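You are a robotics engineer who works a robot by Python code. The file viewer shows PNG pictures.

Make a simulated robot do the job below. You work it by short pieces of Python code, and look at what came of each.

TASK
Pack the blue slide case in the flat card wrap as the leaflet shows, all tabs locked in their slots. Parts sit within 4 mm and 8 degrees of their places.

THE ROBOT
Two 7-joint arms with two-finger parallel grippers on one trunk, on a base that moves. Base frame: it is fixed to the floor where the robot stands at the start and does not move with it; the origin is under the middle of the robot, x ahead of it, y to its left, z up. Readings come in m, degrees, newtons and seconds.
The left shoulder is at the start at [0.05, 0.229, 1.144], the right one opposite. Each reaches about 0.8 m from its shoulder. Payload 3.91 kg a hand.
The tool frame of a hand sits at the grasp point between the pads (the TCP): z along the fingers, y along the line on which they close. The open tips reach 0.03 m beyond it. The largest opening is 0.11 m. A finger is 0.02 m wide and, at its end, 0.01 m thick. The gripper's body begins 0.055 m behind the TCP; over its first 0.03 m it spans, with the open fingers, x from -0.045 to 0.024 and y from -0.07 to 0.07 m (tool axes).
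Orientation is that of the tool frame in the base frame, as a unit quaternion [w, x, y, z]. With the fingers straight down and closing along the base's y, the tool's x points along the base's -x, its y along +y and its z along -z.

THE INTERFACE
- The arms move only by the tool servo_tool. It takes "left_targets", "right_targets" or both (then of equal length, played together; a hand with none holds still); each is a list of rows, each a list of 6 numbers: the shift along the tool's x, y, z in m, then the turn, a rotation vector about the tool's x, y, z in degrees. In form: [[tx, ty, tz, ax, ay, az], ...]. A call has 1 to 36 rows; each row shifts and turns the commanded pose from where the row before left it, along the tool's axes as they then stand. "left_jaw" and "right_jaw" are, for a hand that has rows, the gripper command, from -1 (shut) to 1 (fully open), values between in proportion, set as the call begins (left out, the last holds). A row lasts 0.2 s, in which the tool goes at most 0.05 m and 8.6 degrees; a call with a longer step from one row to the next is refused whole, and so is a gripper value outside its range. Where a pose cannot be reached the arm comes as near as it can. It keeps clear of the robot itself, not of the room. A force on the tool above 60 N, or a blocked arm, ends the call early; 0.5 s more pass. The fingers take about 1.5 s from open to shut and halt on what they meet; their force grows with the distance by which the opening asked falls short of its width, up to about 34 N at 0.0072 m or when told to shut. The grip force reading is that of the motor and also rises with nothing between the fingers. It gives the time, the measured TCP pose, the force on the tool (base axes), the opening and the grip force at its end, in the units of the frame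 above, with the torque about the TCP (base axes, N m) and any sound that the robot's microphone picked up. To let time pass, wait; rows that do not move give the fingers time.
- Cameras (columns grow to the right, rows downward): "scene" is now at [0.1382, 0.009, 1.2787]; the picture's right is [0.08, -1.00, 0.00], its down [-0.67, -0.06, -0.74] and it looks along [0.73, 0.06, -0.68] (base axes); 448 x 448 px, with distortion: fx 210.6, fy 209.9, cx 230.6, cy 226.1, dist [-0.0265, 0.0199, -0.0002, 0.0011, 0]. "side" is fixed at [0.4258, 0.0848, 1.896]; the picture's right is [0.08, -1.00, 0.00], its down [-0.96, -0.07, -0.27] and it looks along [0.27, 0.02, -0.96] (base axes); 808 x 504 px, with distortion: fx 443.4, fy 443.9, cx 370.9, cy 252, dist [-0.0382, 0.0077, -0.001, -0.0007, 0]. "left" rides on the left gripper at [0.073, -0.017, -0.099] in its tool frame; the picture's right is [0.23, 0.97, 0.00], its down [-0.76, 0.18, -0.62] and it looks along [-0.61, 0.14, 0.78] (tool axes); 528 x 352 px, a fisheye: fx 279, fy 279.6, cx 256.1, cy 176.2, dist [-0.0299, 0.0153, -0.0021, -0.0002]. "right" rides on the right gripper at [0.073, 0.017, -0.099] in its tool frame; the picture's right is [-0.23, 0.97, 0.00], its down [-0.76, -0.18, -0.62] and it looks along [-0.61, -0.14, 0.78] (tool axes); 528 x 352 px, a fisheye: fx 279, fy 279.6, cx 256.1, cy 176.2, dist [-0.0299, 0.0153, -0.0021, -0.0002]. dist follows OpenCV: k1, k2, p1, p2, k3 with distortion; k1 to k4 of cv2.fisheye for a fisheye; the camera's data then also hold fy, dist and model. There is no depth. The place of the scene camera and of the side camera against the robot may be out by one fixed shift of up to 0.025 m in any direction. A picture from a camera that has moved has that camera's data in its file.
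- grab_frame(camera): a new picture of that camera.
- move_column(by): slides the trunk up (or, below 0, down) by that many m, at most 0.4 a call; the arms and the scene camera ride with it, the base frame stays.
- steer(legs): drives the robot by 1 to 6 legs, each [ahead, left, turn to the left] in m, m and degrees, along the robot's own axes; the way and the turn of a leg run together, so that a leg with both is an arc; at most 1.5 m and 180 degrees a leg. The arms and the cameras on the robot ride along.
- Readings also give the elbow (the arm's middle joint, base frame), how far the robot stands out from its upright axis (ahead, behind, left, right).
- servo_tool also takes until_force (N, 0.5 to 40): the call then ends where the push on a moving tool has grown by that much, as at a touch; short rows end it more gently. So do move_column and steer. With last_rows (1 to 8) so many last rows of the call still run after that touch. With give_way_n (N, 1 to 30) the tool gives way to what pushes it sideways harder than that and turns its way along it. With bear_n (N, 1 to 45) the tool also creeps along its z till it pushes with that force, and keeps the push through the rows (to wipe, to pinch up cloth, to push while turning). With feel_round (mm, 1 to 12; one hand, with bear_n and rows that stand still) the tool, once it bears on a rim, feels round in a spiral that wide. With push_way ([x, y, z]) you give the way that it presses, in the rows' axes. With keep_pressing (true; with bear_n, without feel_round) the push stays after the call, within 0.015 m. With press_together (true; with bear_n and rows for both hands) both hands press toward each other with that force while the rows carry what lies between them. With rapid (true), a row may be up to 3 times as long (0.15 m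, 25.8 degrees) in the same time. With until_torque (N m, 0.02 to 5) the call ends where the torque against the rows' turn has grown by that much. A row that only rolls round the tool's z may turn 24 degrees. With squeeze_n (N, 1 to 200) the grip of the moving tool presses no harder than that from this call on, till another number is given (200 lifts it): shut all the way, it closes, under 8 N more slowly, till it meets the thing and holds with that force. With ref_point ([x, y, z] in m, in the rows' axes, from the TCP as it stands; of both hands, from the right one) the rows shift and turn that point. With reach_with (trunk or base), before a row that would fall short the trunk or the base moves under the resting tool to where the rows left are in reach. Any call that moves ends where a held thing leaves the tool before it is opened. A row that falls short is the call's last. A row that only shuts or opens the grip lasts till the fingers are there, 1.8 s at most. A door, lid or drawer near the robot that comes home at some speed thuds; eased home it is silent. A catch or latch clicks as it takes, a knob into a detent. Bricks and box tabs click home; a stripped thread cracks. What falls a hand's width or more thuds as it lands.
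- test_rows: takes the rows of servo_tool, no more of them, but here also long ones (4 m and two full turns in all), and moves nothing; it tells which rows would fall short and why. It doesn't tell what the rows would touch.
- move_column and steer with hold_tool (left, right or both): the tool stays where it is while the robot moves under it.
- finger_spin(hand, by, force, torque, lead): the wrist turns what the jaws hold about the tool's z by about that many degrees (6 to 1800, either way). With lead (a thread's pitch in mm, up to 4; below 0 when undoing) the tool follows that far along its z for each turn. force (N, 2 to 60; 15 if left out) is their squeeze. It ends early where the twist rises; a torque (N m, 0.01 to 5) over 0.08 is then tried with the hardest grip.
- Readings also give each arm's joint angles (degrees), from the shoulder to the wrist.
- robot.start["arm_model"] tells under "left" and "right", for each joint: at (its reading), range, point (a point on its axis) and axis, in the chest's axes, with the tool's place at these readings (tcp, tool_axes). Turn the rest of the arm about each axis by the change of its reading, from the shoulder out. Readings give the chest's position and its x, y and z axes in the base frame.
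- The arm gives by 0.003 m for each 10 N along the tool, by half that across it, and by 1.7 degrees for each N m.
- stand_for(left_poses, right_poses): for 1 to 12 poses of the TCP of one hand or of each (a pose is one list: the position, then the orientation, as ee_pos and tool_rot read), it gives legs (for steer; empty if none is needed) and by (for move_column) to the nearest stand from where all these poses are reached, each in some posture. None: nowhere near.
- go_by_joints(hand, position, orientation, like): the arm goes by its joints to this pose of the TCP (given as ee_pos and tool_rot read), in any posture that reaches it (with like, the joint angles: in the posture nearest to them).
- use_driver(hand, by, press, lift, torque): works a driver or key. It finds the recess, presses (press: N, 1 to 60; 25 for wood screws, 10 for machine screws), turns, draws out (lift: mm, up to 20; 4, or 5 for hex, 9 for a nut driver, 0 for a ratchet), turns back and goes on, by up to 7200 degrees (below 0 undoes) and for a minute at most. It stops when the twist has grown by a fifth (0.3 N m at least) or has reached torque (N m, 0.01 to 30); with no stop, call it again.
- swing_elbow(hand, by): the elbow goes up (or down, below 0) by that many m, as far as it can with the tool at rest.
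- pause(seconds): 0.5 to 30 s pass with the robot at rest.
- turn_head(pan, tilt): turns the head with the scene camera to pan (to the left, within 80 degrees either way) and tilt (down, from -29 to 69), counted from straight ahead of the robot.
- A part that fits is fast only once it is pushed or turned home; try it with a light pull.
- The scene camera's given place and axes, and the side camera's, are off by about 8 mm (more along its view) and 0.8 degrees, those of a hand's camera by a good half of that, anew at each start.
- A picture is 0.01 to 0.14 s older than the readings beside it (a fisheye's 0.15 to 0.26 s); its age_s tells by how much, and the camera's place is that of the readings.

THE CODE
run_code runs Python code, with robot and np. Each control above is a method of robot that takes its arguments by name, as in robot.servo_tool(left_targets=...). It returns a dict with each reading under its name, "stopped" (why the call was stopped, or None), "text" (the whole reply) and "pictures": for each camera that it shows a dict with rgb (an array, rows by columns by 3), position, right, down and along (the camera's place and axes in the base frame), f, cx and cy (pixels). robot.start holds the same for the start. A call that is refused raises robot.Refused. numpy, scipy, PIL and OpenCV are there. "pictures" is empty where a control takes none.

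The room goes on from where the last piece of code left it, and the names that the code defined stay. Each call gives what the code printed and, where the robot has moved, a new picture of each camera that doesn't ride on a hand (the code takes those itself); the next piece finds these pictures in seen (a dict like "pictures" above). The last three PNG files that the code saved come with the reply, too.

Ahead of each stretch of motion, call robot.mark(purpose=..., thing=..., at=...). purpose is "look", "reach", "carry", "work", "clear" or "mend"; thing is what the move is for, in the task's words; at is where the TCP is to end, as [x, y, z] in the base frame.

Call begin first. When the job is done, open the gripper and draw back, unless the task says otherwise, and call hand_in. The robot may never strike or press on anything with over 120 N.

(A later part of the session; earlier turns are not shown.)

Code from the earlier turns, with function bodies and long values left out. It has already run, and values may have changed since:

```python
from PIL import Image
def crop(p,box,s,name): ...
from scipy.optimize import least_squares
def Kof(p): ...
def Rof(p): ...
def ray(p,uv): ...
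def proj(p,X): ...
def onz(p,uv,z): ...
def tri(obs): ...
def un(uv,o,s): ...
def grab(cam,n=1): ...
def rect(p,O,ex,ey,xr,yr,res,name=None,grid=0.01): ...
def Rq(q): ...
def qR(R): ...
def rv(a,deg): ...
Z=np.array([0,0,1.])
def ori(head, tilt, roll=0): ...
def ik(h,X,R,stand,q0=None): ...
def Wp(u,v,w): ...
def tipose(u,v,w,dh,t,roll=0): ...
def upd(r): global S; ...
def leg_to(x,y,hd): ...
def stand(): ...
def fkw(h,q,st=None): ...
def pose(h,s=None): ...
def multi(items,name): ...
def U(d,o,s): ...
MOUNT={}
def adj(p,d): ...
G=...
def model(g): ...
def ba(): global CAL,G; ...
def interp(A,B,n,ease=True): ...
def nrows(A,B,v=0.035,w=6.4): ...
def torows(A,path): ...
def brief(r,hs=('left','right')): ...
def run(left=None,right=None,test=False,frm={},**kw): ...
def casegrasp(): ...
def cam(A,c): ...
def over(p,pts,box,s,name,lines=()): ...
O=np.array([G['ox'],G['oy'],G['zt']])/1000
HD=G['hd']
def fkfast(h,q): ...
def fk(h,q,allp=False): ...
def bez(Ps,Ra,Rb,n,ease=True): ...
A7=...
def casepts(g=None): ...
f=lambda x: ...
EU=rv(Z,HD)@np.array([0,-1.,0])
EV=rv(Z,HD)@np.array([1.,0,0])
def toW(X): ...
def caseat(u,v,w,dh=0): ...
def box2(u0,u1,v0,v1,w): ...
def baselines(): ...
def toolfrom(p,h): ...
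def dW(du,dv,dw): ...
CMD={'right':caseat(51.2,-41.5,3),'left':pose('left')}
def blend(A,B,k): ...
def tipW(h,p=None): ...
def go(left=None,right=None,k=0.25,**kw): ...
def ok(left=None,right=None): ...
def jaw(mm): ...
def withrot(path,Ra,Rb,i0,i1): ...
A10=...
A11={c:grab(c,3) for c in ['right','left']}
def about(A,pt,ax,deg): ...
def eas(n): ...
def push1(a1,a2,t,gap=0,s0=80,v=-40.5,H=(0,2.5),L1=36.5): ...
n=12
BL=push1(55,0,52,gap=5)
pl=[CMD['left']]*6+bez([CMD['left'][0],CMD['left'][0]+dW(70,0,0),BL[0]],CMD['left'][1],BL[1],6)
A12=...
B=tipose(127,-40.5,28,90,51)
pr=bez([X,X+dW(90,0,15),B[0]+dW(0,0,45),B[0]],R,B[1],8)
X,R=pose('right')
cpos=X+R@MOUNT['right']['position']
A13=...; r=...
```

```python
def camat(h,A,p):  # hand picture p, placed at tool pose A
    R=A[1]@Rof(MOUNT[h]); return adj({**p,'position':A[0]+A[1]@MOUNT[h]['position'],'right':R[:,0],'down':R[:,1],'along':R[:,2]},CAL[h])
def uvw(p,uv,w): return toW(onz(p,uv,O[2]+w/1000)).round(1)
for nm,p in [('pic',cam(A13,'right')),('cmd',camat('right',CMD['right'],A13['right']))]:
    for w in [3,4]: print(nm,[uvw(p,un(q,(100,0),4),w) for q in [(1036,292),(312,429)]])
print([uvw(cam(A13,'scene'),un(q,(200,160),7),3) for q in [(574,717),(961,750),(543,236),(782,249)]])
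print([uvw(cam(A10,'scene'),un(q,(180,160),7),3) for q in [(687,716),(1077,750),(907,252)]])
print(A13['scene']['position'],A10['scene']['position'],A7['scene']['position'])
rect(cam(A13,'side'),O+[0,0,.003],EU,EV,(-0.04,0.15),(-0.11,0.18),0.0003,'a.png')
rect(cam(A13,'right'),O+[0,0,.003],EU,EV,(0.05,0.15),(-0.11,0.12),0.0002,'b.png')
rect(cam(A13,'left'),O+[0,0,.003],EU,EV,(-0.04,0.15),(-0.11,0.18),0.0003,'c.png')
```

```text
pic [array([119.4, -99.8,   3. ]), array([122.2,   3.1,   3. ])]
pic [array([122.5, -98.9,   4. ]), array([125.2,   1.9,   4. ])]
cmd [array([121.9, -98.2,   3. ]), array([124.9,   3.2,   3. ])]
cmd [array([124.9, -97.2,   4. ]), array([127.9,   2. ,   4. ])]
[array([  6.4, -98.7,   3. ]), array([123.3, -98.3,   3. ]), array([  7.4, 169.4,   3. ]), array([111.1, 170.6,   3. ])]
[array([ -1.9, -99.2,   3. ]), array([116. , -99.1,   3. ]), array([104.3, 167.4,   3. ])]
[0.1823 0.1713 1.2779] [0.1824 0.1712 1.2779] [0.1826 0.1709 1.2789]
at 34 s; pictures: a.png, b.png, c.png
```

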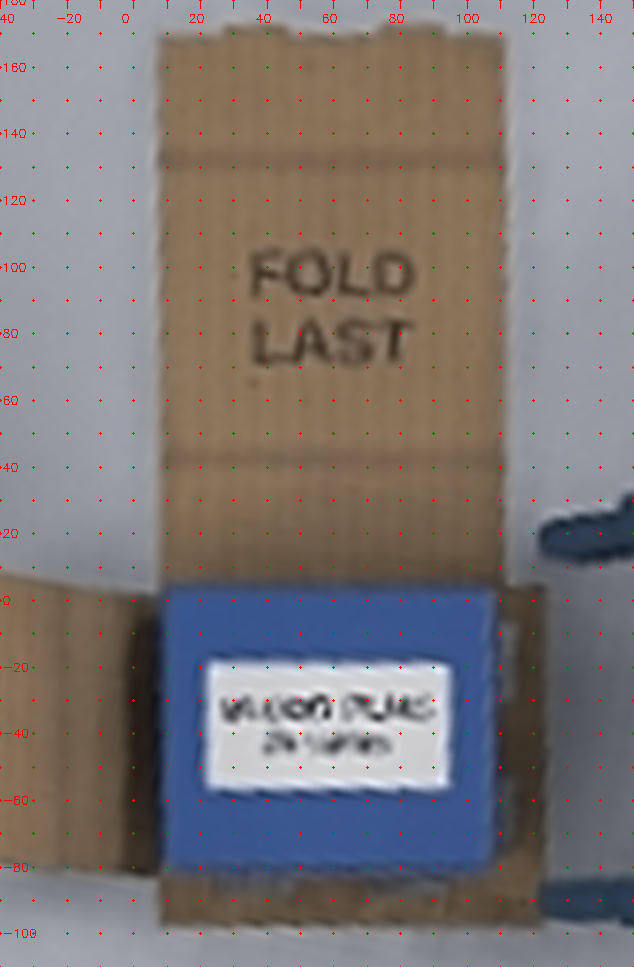

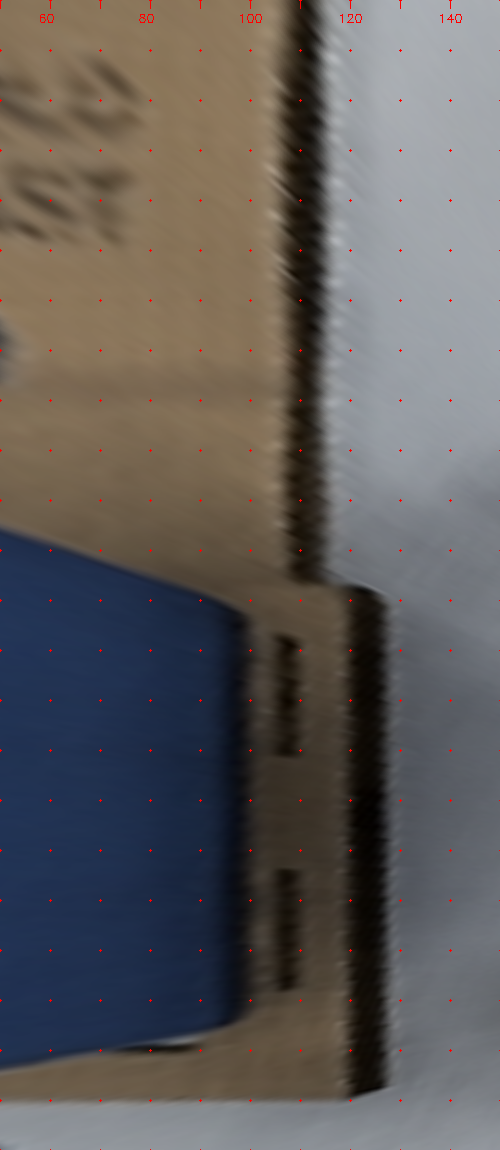

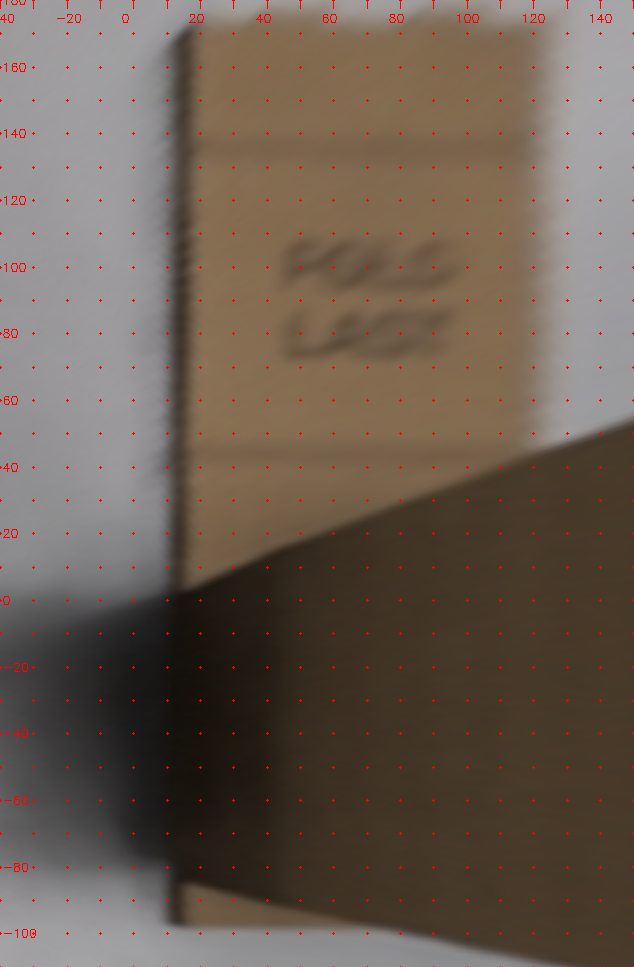

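```python
O=O+dW(7.8,0.6,1.4)
pr=[tipose(u,-41.3,w,90,51) for u,w in [(115,24),(111,20.5),(108,17),(107,14),(107,12.3),(107,11),(107,10),(107,9),(107,8),(107,6.8)]]
r=go(right=pr,right_jaw=jaw(36),until_force=3,last_rows=1)
A14={c:grab(c,3) for c in ['right','scene']}
print(tipW('right',toolfrom(A14['right'],'right')))
over(cam(A14,'right'),[],(100,0,428,250),4,'a.png',baselines())
over(cam(A14,'scene'),[],(200,160,440,300),6,'b.png')
```

```text
t 36.4 stopped: stopped in row 10 (right hand): the force on the tool changed by as much as was asked; the commanded pose now lies on the row's line, as far along as the tool got ["right joints allow a turn about the tool's z of: [250.0, -110.0]", "stopped in row 10 (right hand): the force on the tool changed by as much as was asked; the commanded pose now lies on the row's line, as far along as the tool got"]
  right [0.5656, 0.0617, 0.9297] F [0.5, -0.4, 0.6] T [0.02, 0.0, 0.02] gap 0.0603 0.0 q [51.4, 59.6, -54.9, 94.3, 117.9, -67.7, -68.0]
  err right [-0.3  0.8  4.7] [ 0.11 -0.05  0.12]
  tip right [106.1 -41.3  11.5]
[107.5 -41.3  11.9]
at 38 s; pictures: scene, side, a.png, b.png
```

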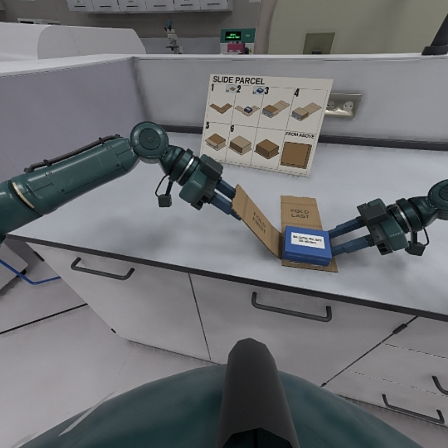

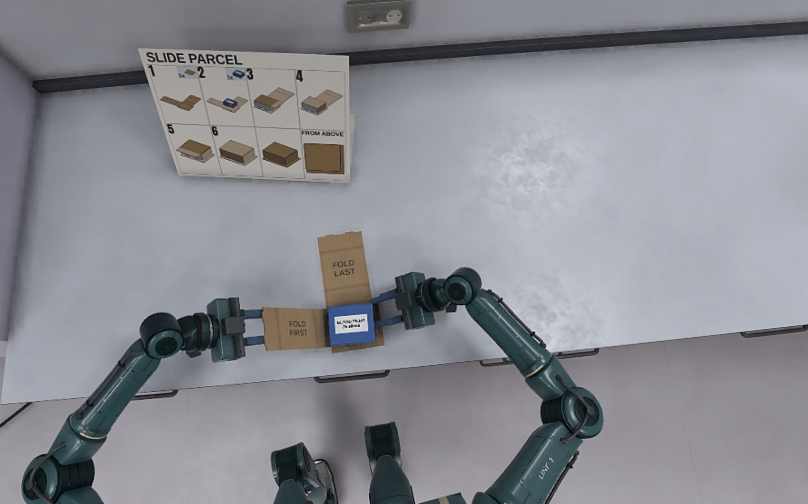

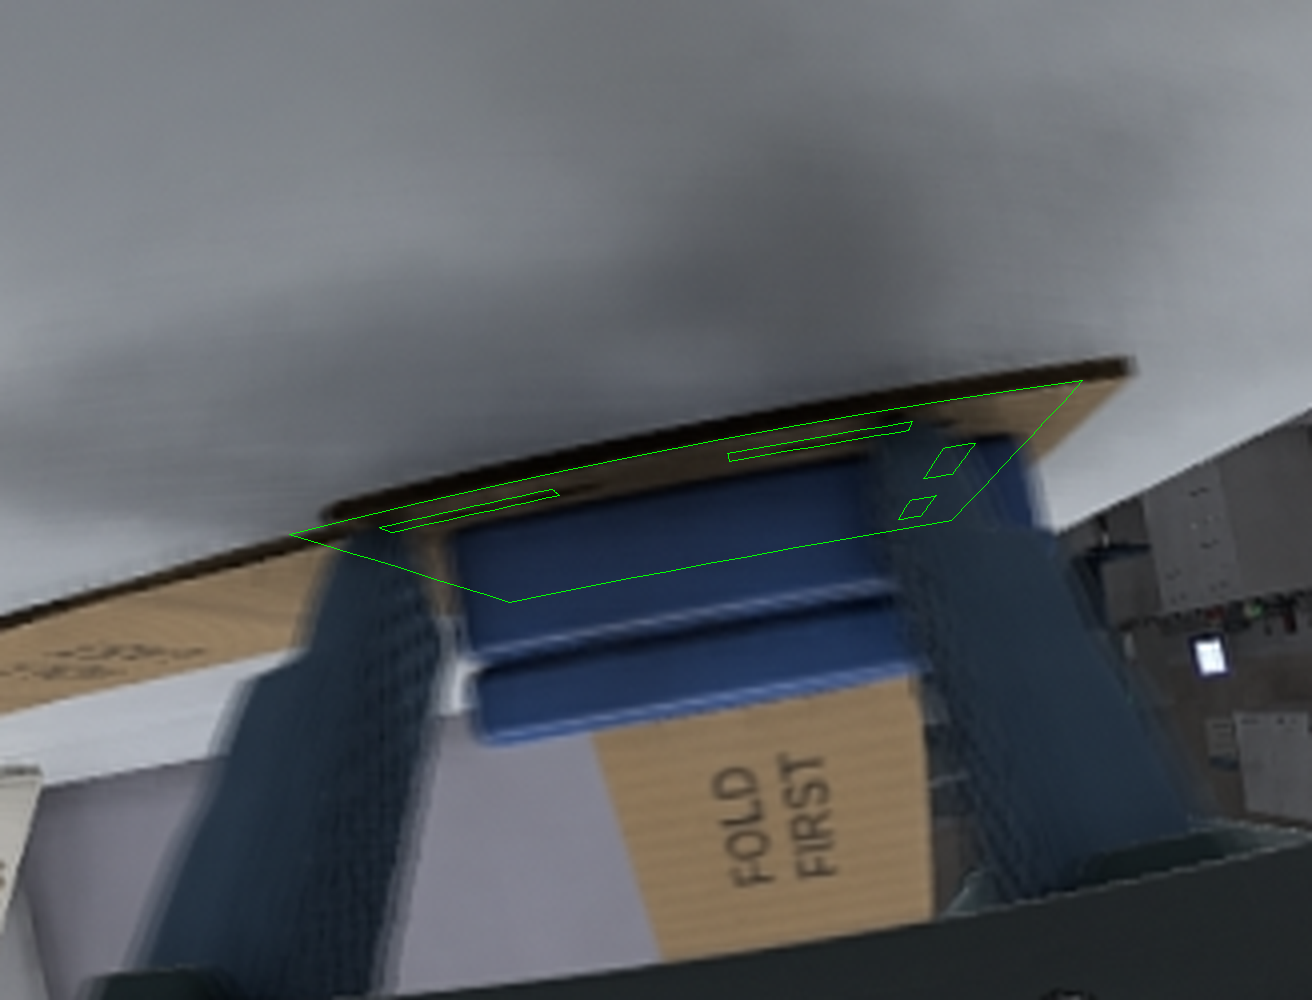

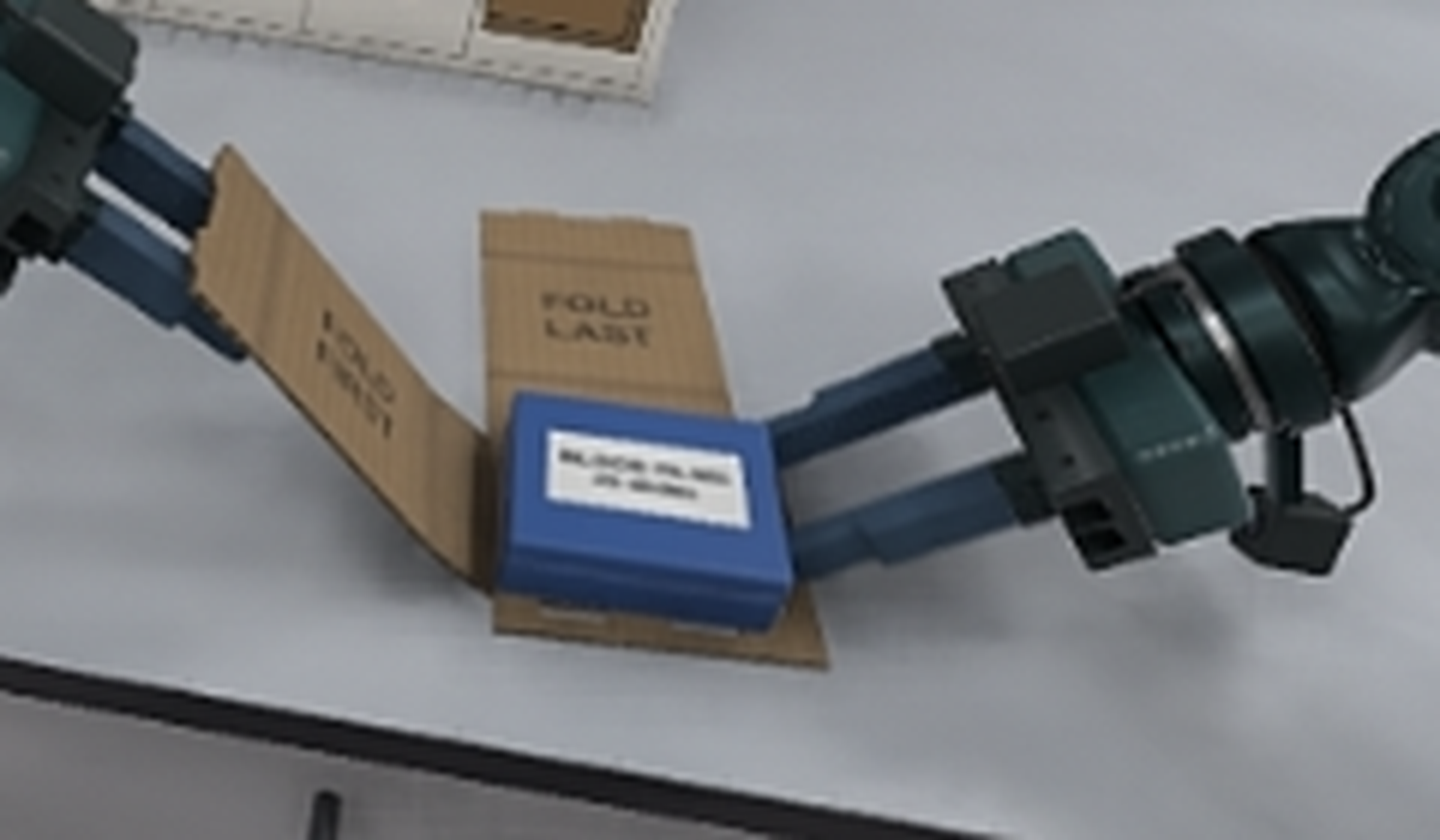

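```python
A15={c:grab(c,5) for c in ['right','scene','side','left']}
over(cam(A15,'right'),[],(140,60,420,220),5,'a.png',baselines())
ims=[rect(cam(A,c),O+[0,0,w],EU,EV,(-0.02,0.135),(-0.125,0.02),0.0003) for A,c,w in [(A15,'scene',.003),(A15,'scene',.0336),(A15,'side',.003),(A15,'side',.0336)]]
Image.fromarray(np.vstack([np.hstack(ims[:2]),np.hstack(ims[2:])])).save('b.png')
ims=[rect(cam(A,c),O+[0,0,w],EU,EV,(-0.02,0.135),(-0.125,0.02),0.0003) for A,c,w in [(A13,'scene',.003),(A13,'scene',.0336),(A13,'side',.003),(A13,'side',.0336)]]
Image.fromarray(np.vstack([np.hstack(ims[:2]),np.hstack(ims[2:])])).save('c.png')
print(tipW('right',toolfrom(A15['right'],'right')))
```

```text
[107.6 -41.2  11.9]
at 38 s; pictures: a.png, b.png, c.png
```

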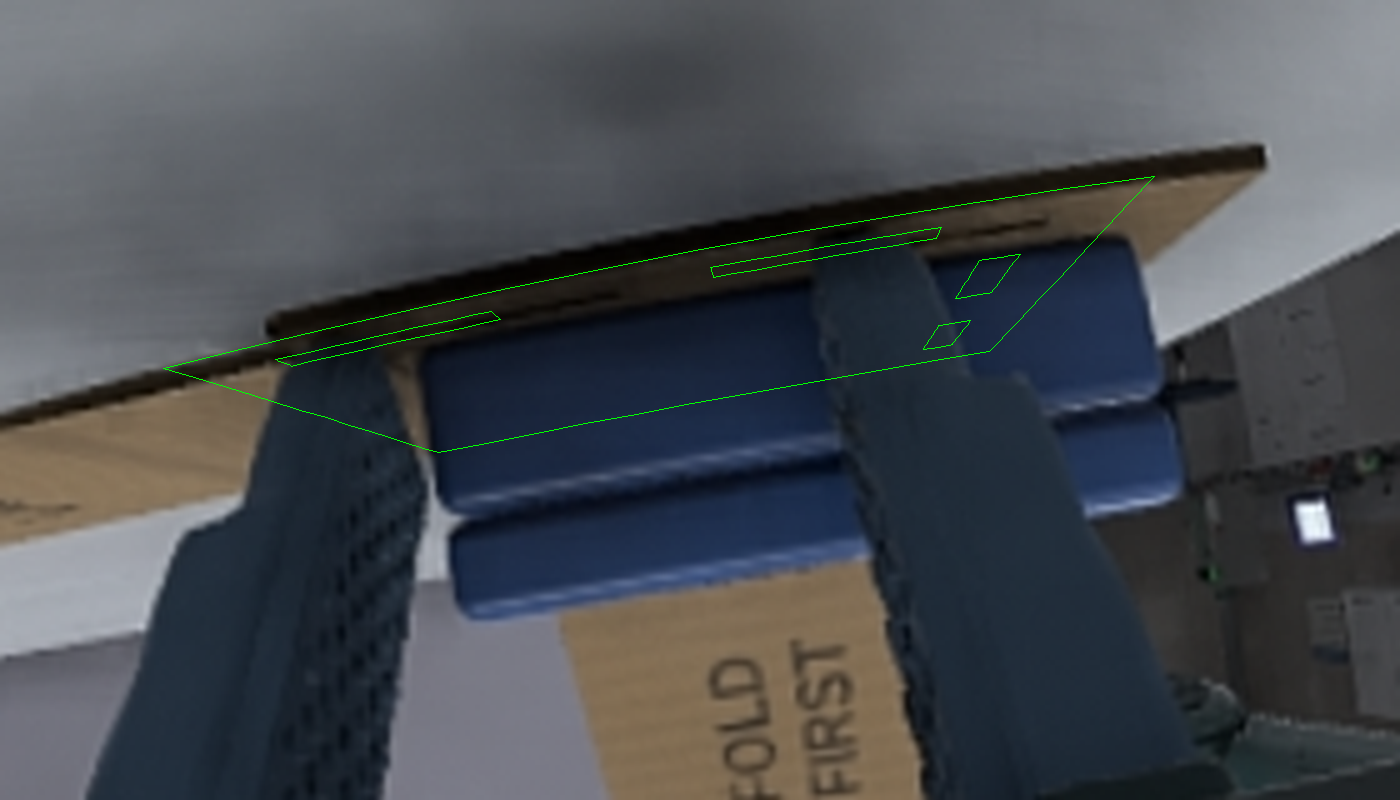

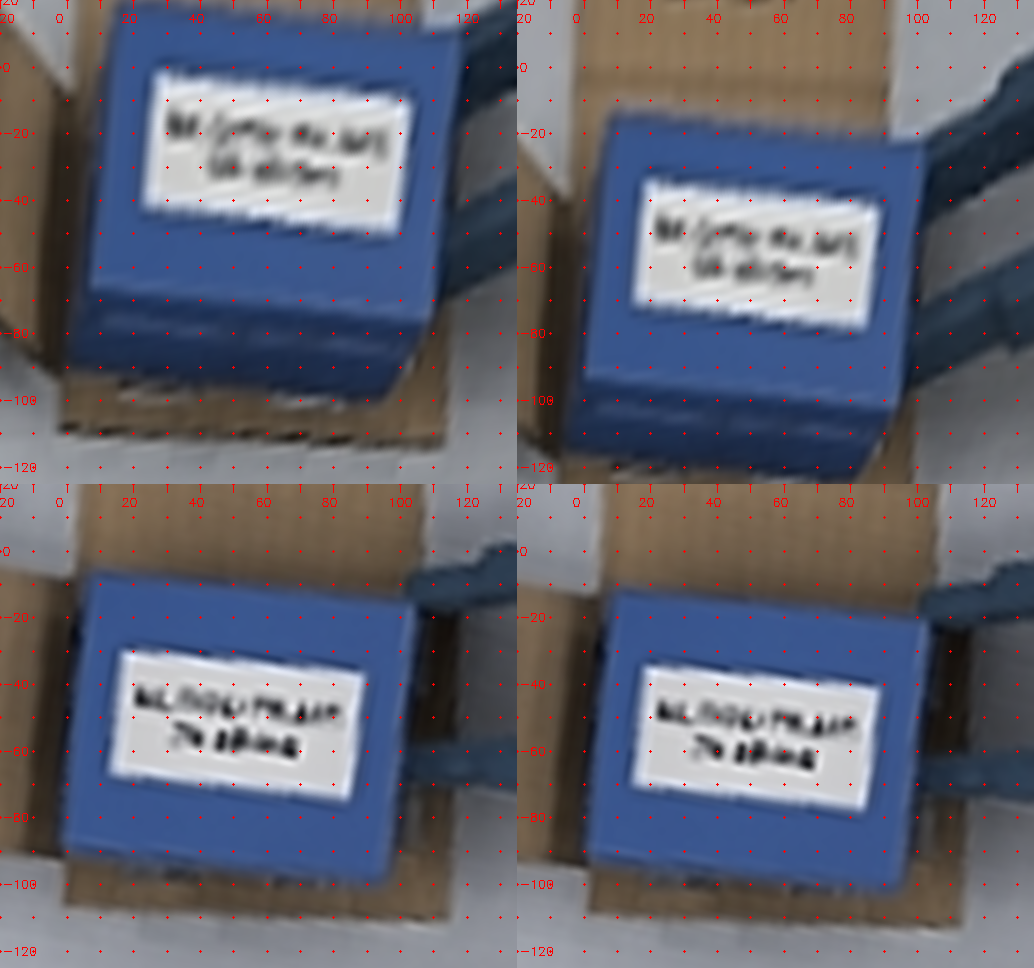

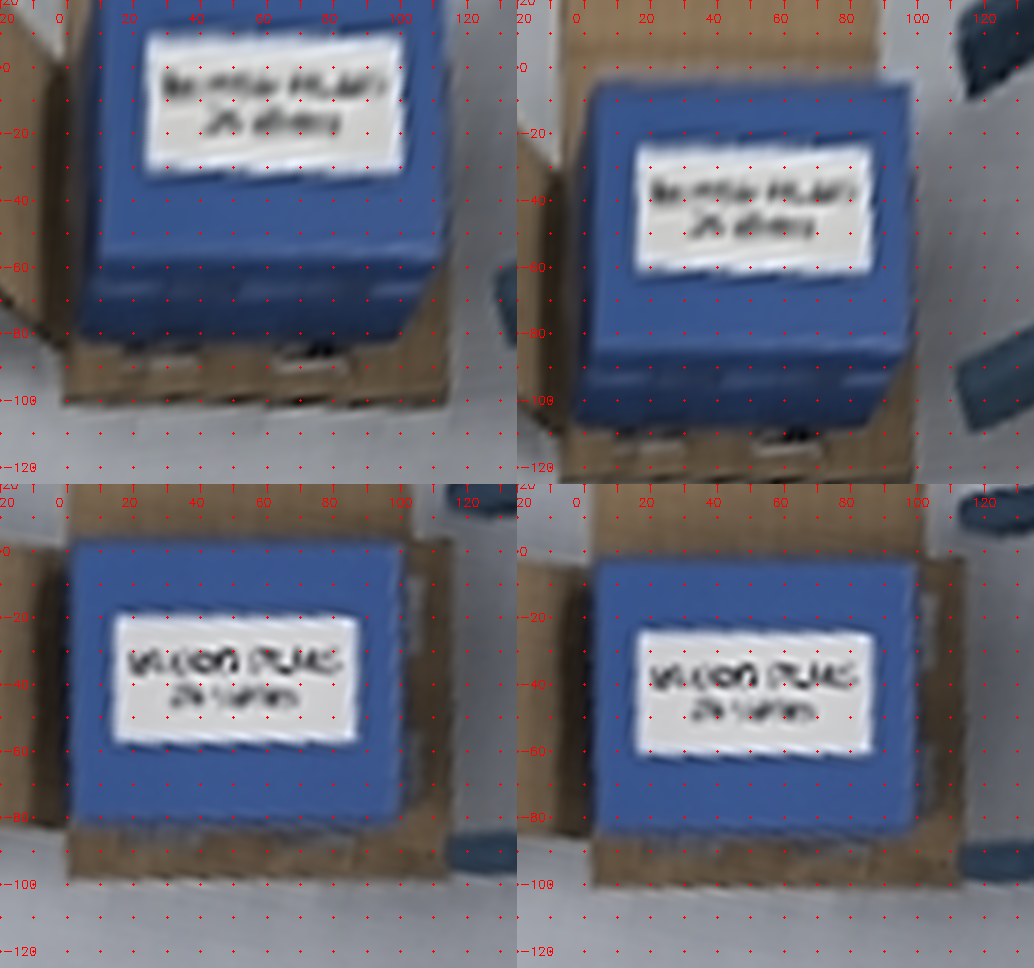

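```python
def setframe(du,dv,dh,dw=0):
    global O,HD,EU,EV
    O=O+dW(du,dv,dw); HD=HD+dh; EU=rv(Z,HD)@np.array([0,-1.,0]); EV=rv(Z,HD)@np.array([1.,0,0])
setframe(2.8,-8.4,-2.5)
def caselines(du=0,dv=0,dh=0):
    r=rv(Z,dh)[:2,:2]; f=lambda a,b,w:Wp(*(np.array([51.3+du,-41.3+dv])+r@[a,b]),w); L=[]
    c=[(-48.5,-40.7),(48.5,-40.7),(48.5,40.7),(-48.5,40.7)]; l=[(-35.6,-18.4),(35.6,-18.4),(35.6,18.4),(-35.6,18.4)]
    for i in range(4): L+=[(f(*c[i],33.6),f(*c[i-1],33.6)),(f(*c[i],3),f(*c[i],33.6)),(f(*l[i],33.6),f(*l[i-1],33.6))]
    return L
FL2=lambda:box2(0,104,3,168.3,3)
over(cam(A15,'right'),[],(140,60,420,220),5,'a.png',baselines()+caselines(-0.9,-2.4,-3.1)+FL2())
over(cam(A15,'side'),[],(290,220,420,360),8,'b.png',baselines()+caselines(-0.9,-2.4,-3.1)+FL2())
over(cam(A15,'scene'),[],(255,185,365,280),11,'c.png',baselines()+caselines(-0.9,-2.4,-3.1)+FL2())
print(tipW('right'),tipW('left',CMD['left']))
```

```text
[104.7 -28.4  11.5] [-92.7 -36.1  93.1]
at 38 s; pictures: a.png, b.png, c.png
```

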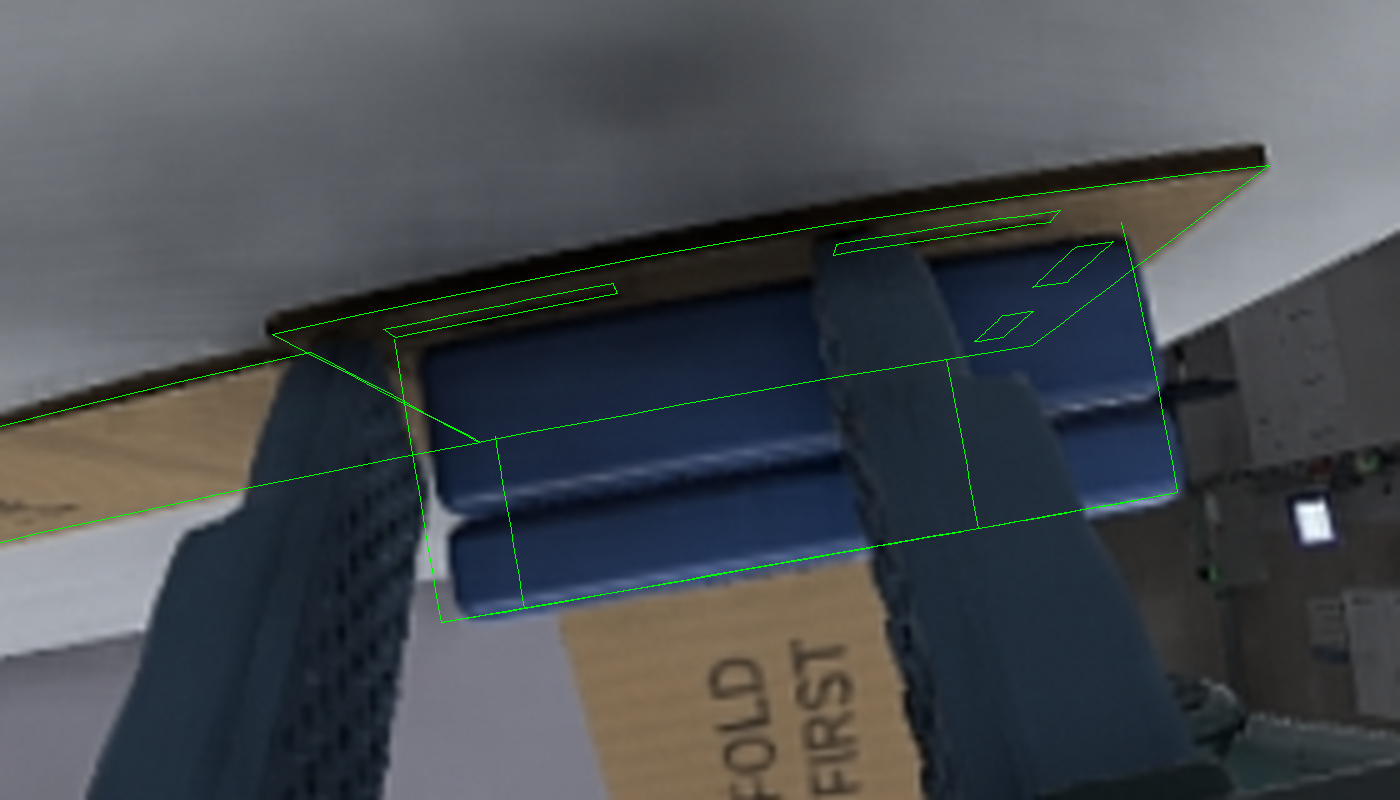

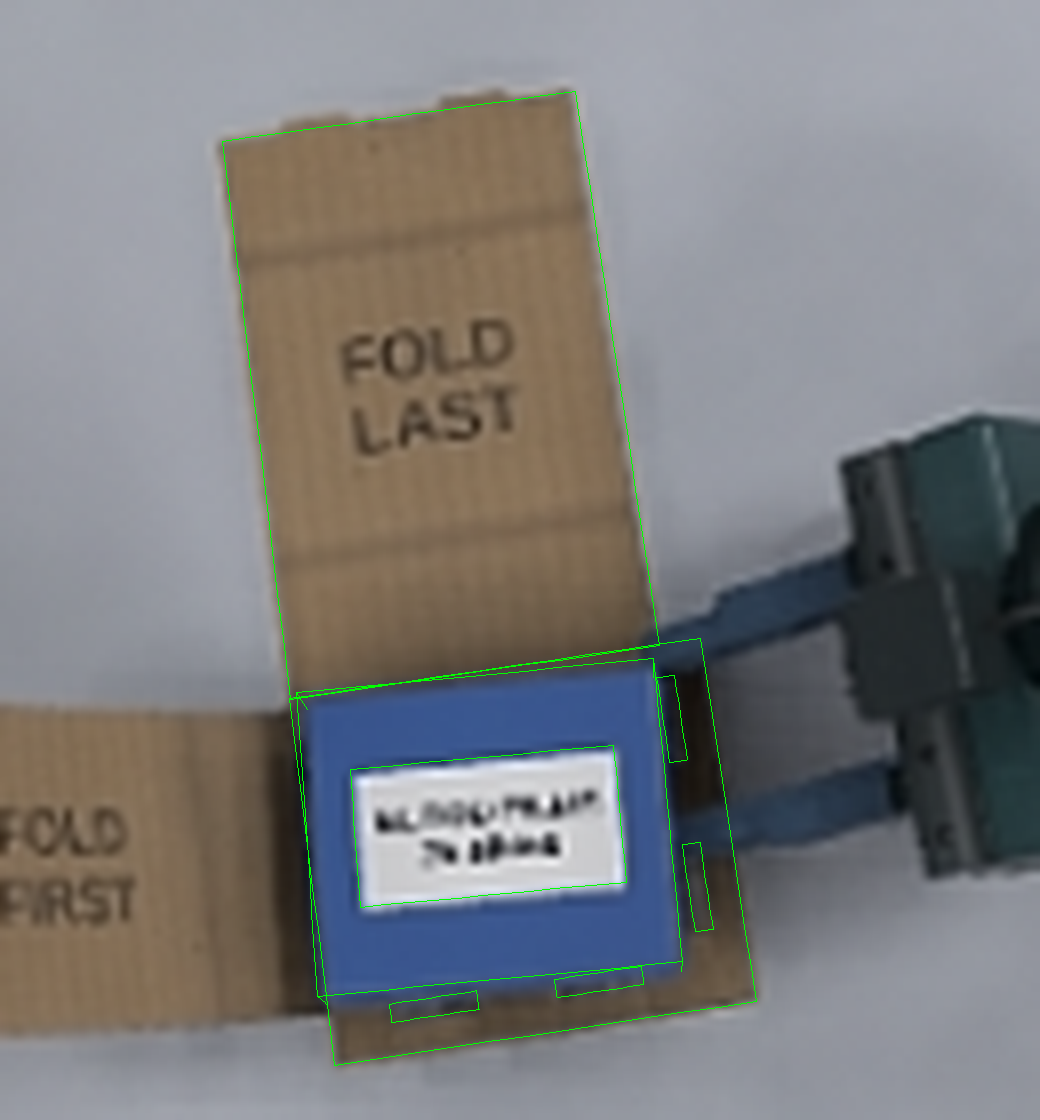

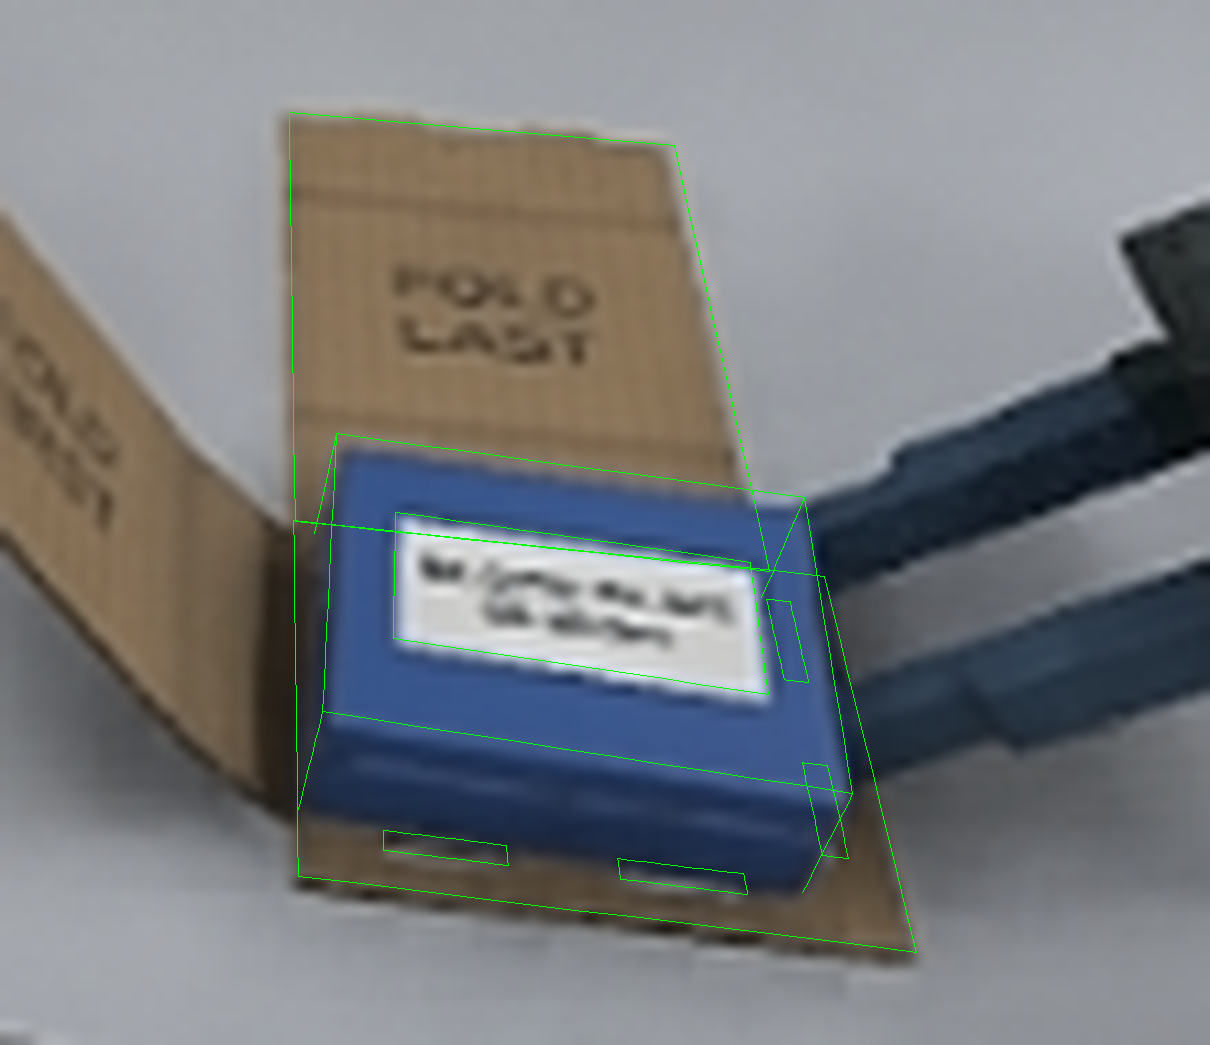

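```python
X,R=blend(pose('right'),toolfrom(A15['right'],'right'),0.5); R=ori(HD+92.5,51); CMD['right']=(X,R)
Rm=rv(rv(Z,HD+80)@[1,0,0],2.0)@ori(HD+80,52)
g0=72
def farat(u,v,w): return Wp(u,v,w)-Rm@np.array([0,-g0/2000,0.03]),Rm
def corners(A,g): return np.array([toW(A[0]+A[1]@np.array([x,y,30])/1000) for y in (-g/2-10,-g/2,g/2,g/2+10) for x in (9.6,-9.6)]).round(1)
print(corners(farat(106.9,-19,10.8),g0))
robot.mark(purpose='mend',thing='blue slide case, back on its outline',at=farat(106.9,-19,10.8)[0].tolist())
r=go(right=[(X+dW(4,1.5,4),R)])
r=go(right=interp(CMD['right'],farat(123,-24,18),5),right_jaw=jaw(g0),squeeze_n=200)
if abs(r['right_finger_gap']*1000-g0)<1.5:
    r=go(right=[farat(*p) for p in [(118,-24,17.5),(112,-24,16.5),(108,-22.5,15.5),(106.9,-19.5,14)]])
A16={c:grab(c,3) for c in ['right','scene']}
over(cam(A16,'right'),[],(120,60,400,220),5,'a.png',baselines())
over(cam(A16,'scene'),[],(255,185,385,280),10,'c.png',baselines())
```

```text
[[ 114.4  -10.4    2.9]
 [ 102.9   -7.9   18. ]
 [ 112.7  -20.3    3.2]
 [ 101.1  -17.7   18.4]
 [ 100.2  -91.1    5.8]
 [  88.6  -88.6   20.9]
 [  98.4 -101.     6.1]
 [  86.9  -98.4   21.2]]
t 38.3 stopped: None ["right joints allow a turn about the tool's z of: [250.0, -110.0]"]
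  right [0.568, 0.0582, 0.9328] F [0.6, 0.0, 0.0] T [0.01, 0.02, 0.0] gap 0.0369 0.1 q [51.7, 59.9, -54.6, 94.2, 118.2, -68.4, -68.0]
  err right [-0.2  0.7 -1.1] [ 0.11 -0.05  0.12]
  tip right [108.6 -26.8  14.6]
t 39.8 stopped: None ["right joints allow a turn about the tool's z of: [230.0, -120.0]"]
  right [0.5339, 0.0414, 0.9368] F [0.1, 0.0, 0.2] T [0.01, -0.02, 0.0] gap 0.0718 0.0 q [44.7, 71.5, -53.5, 109.3, 117.7, -53.0, -56.2]
  err right [ 0.1 -0.4 -0.2] [-0.    0.01  0.03]
  tip right [117.2 -59.4  19. ]
t 40.9 stopped: None ["right joints allow a turn about the tool's z of: [230.0, -120.0]"]
  right [0.5338, 0.0581, 0.932] F [-0.6, -0.1, 0.1] T [0.02, 0.02, 0.0] gap 0.0719 0.6 q [45.5, 68.7, -54.3, 109.0, 114.8, -52.6, -53.5]
  err right [-0.7 -0.4 -1. ] [-0.12  0.05 -0.01]
  tip right [100.9 -55.8  14.2]
at 41 s; pictures: scene, side, a.png, c.png
```

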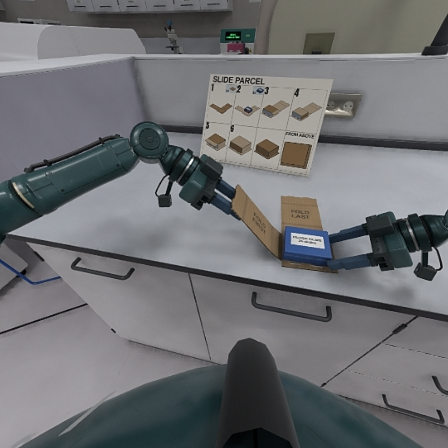

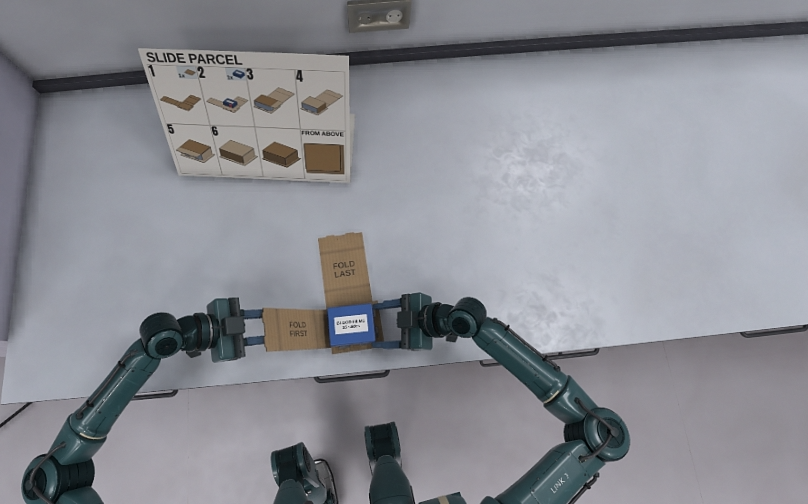

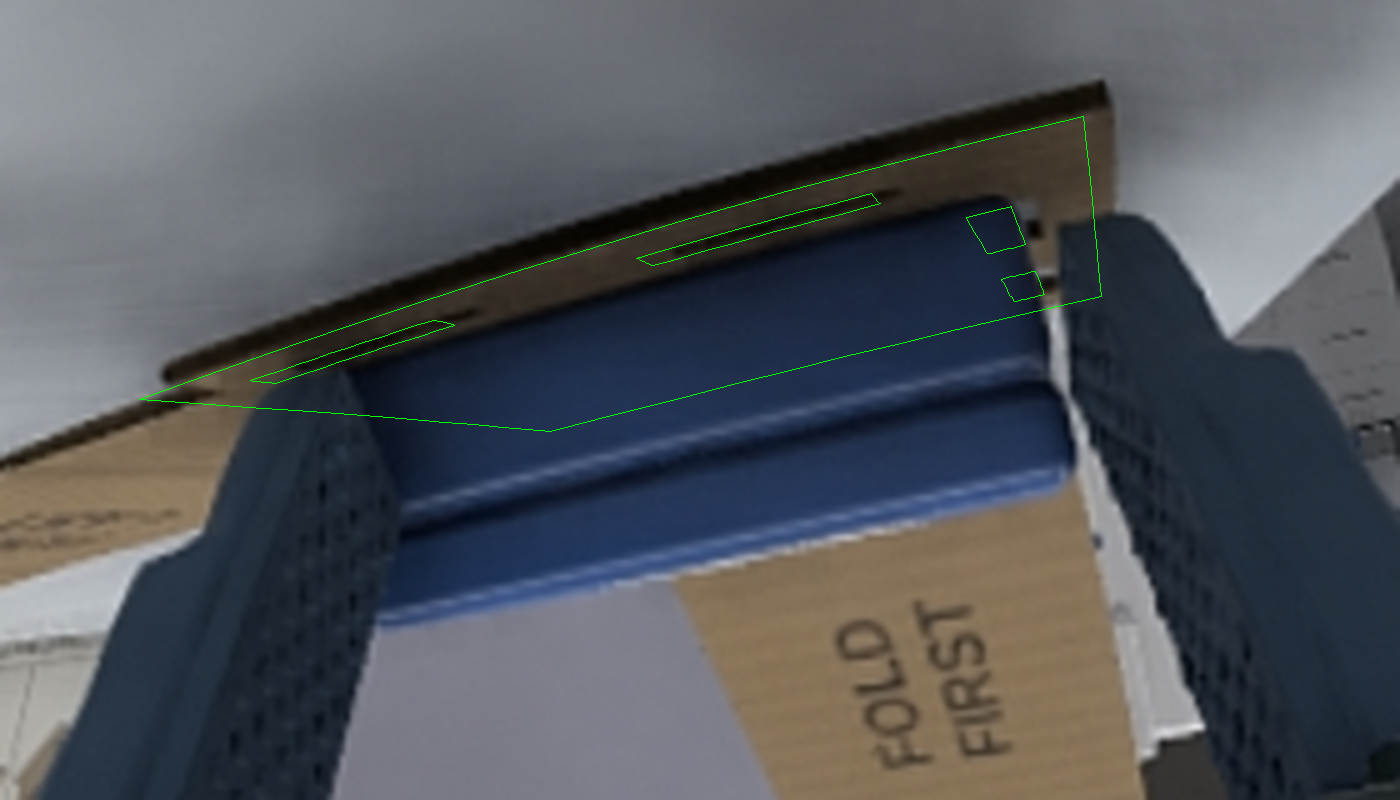

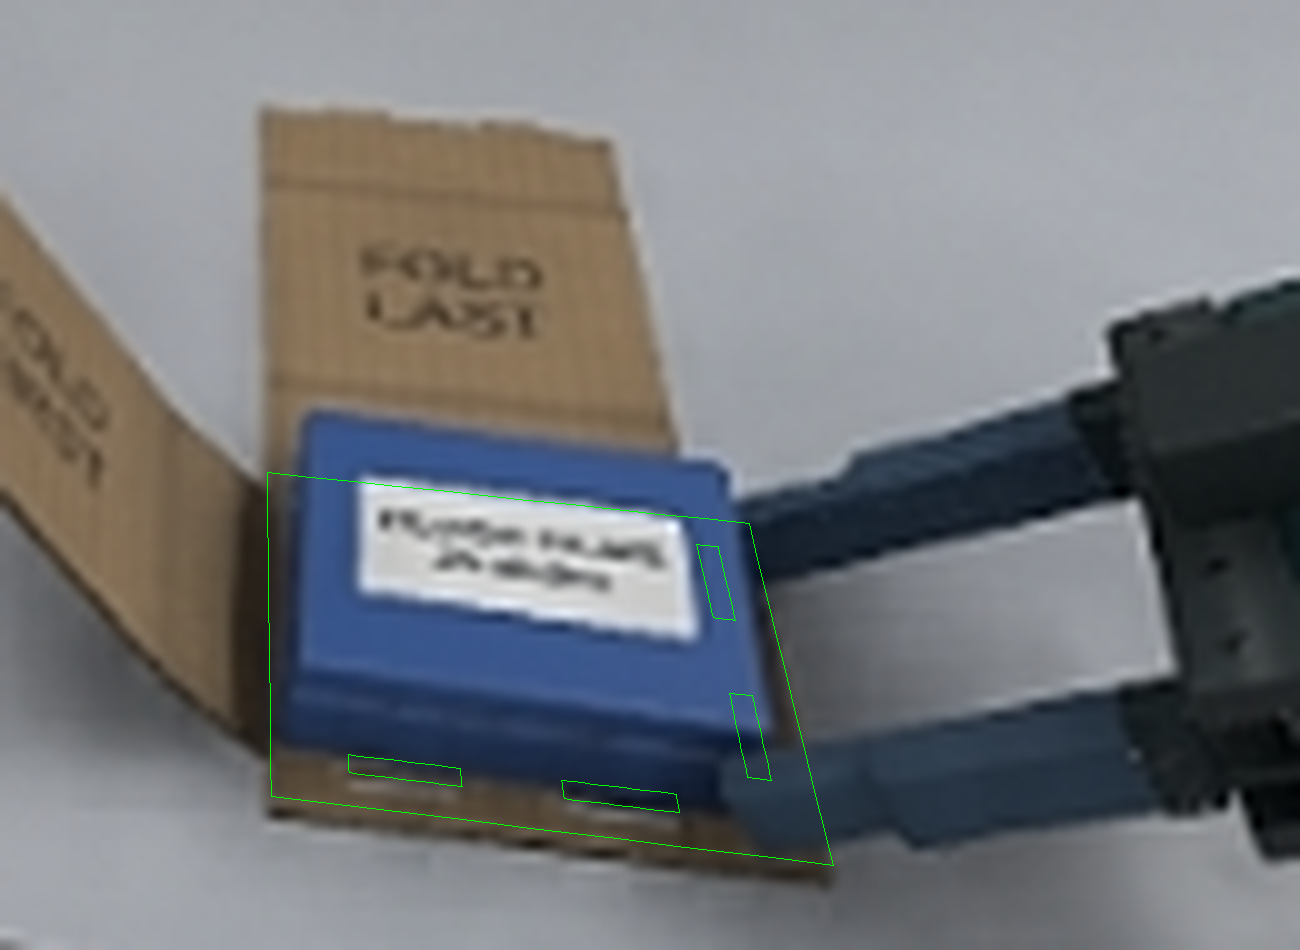

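```python
from scipy.ndimage import map_coordinates, gaussian_filter
O0=np.array([G['ox'],G['oy'],G['zt']+1.4])/1000; HD0=G['hd']
def WpF(F,pts): pts=np.array(pts,float); return F[0]+(np.c_[pts[:,1],-pts[:,0],pts[:,2]]/1000)@rv(Z,F[1]).T
def samp(p,X,img):
    uv=proj(p,X); return np.stack([map_coordinates(img[...,c],[uv[:,1],uv[:,0]],order=1,mode='nearest') for c in range(3)],1)
def gridp(u0,u1,v0,v1,w,st=1.5): return np.array([(u,v,w) for u in np.arange(u0,u1,st) for v in np.arange(v0,v1,st)])
def register(pref,Fref,p,pts,c=(51.3,-41.3),x0=(0,0,0)):
    x=np.array(x0,float)
    for sg in (2.0,0.8):
        T=samp(pref,WpF(Fref,pts),gaussian_filter(pref['rgb'].astype(float),(sg,sg,0))); I=gaussian_filter(p['rgb'].astype(float),(sg,sg,0))
        def f(x):
            q=pts.copy(); q[:,:2]=(q[:,:2]-c)@rv(Z,x[2])[:2,:2].T+c+x[:2]
            J=samp(p,WpF((O,HD),q),I); return (J/J.mean(0)-T/T.mean(0)).ravel()
        x=least_squares(lambda y:f(y-100),x+100,diff_step=1e-3,loss='soft_l1',f_scale=0.05).x-100
    return x.round(2)
PW=np.vstack([gridp(-8,112,55,180,3),gridp(-8,70,-106,-93,3,1)]); PC=gridp(8,95,-68,-15,33.6)
F13=(O0+rv(Z,HD0)@np.array([0.6,-7.8,0])/1000,HD0)
A16['side']=grab('side',4)
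for nm,A in [('15',A15),('16',A16)]:
    for c in ['side','scene']:
        a=register(cam(A13,c),F13,cam(A,c),PW); b=register(cam(A13,c),F13,cam(A,c),PC); print(nm,c,'wrap',a,'case',b,'rel',b-a)
rect(cam(A16,'right'),O+[0,0,.003],EU,EV,(0.0,0.13),(-0.11,0.01),0.00012,'b.png')
print(corners(toolfrom(A16['right'],'right'),72))
```

```text
15 side wrap [-0.09 -0.56  0.29] case [-0.18 -2.45 -3.05] rel [-0.09 -1.89 -3.34]
15 scene wrap [-0.08 -0.47  0.24] case [-0.05 -2.83 -3.01] rel [ 0.03 -2.36 -3.25]
16 side wrap [-0.64 -2.67 -0.19] case [-0.66 -3.28 -2.53] rel [-0.02 -0.61 -2.34]
16 scene wrap [-0.39 -2.73 -0.13] case [-0.55 -3.66 -2.18] rel [-0.16 -0.93 -2.05]
[[ 114.4  -12.3    5.9]
 [ 102.8   -9.7   21. ]
 [ 112.6  -22.1    6.2]
 [ 101.1  -19.5   21.3]
 [ 100.3  -93.     8.8]
 [  88.7  -90.4   23.9]
 [  98.6 -102.8    9.1]
 [  87.  -100.3   24.2]]
at 41 s; pictures: b.png
```

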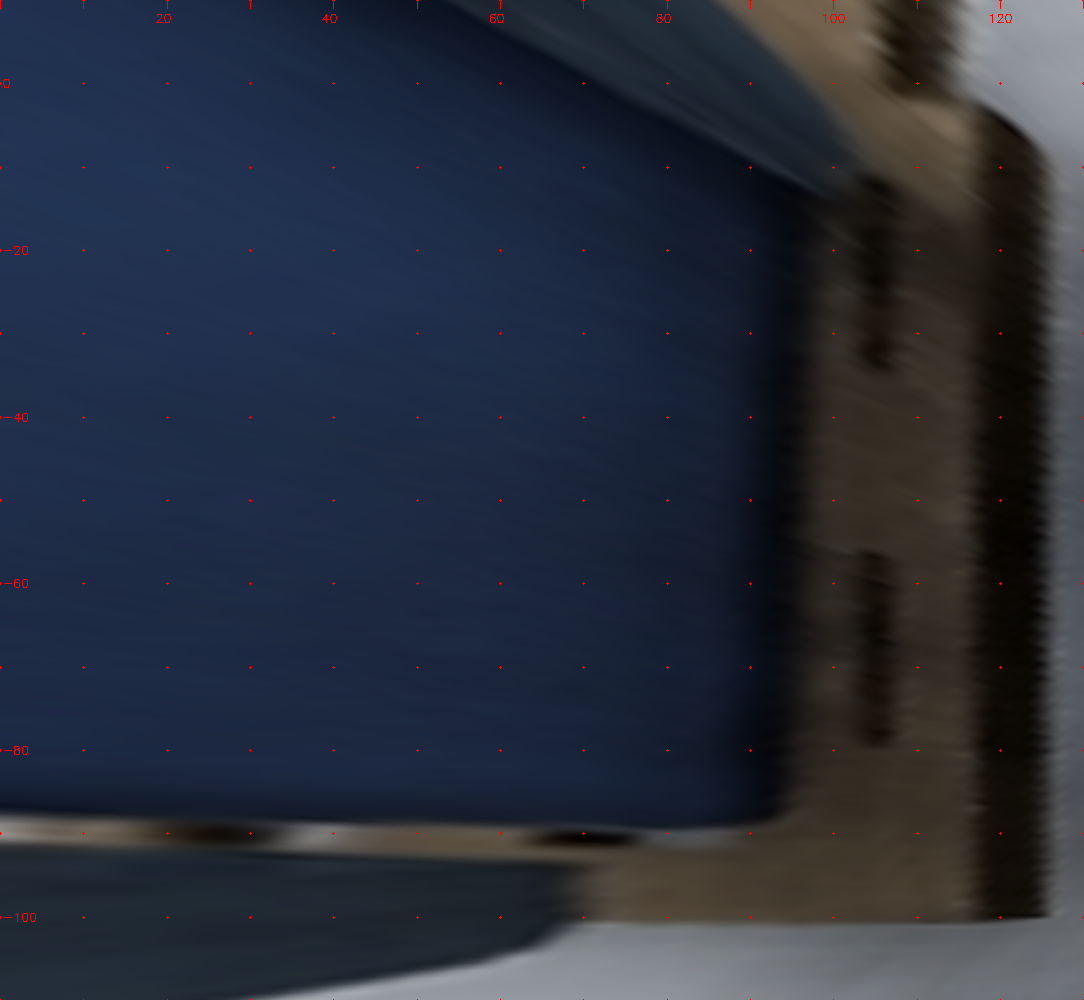

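```python
X,R=CMD['right']
r=go(right=[(X+dW(0,0,-2),R),(X+dW(0,0,-3.1),R)],k=0)
if 1.8<r['right_ft_force'][2]<15:
    r=go(right=[CMD['right']],right_jaw=jaw(66.7),k=0)
import time
def look(cs=('right','scene','side'),n=3):
    time.sleep(0.4); return {c:grab(c,n) for c in cs}
def reg(A,cs=('side','scene'),case=True):
    for c in cs:
        a=register(cam(A13,c),F13,cam(A,c),PW); b=register(cam(A13,c),F13,cam(A,c),PC) if case else a; print(c,'wrap',a,'case',b,'rel',b-a)
A17=look(); reg(A17)
over(cam(A17,'right'),[],(120,60,400,220),5,'a.png',baselines())
rect(cam(A17,'right'),O+[0,0,.003],EU,EV,(0.0,0.13),(-0.11,0.01),0.00012,'b.png')
over(cam(A17,'scene'),[],(255,185,385,280),10,'c.png')
```

```text
t 41.5 stopped: None ["right joints allow a turn about the tool's z of: [230.0, -120.0]"]
  right [0.5347, 0.0584, 0.9309] F [-0.4, 0.1, 0.5] T [-0.02, -0.02, 0.0] gap 0.0718 0.0 q [45.3, 68.7, -54.3, 109.0, 114.6, -52.3, -53.7]
  err right [ 0.3 -0.   1.2] [ 0.17  0.   -0.04]
  tip right [100.8 -54.7  13.1]
side wrap [-0.8  -2.61 -0.25] case [-0.65 -3.07 -2.38] rel [ 0.15 -0.46 -2.13]
scene wrap [-0.39 -2.75 -0.13] case [-0.47 -3.33 -2.09] rel [-0.08 -0.58 -1.96]
at 42 s; pictures: scene, side, a.png, b.png, c.png
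```

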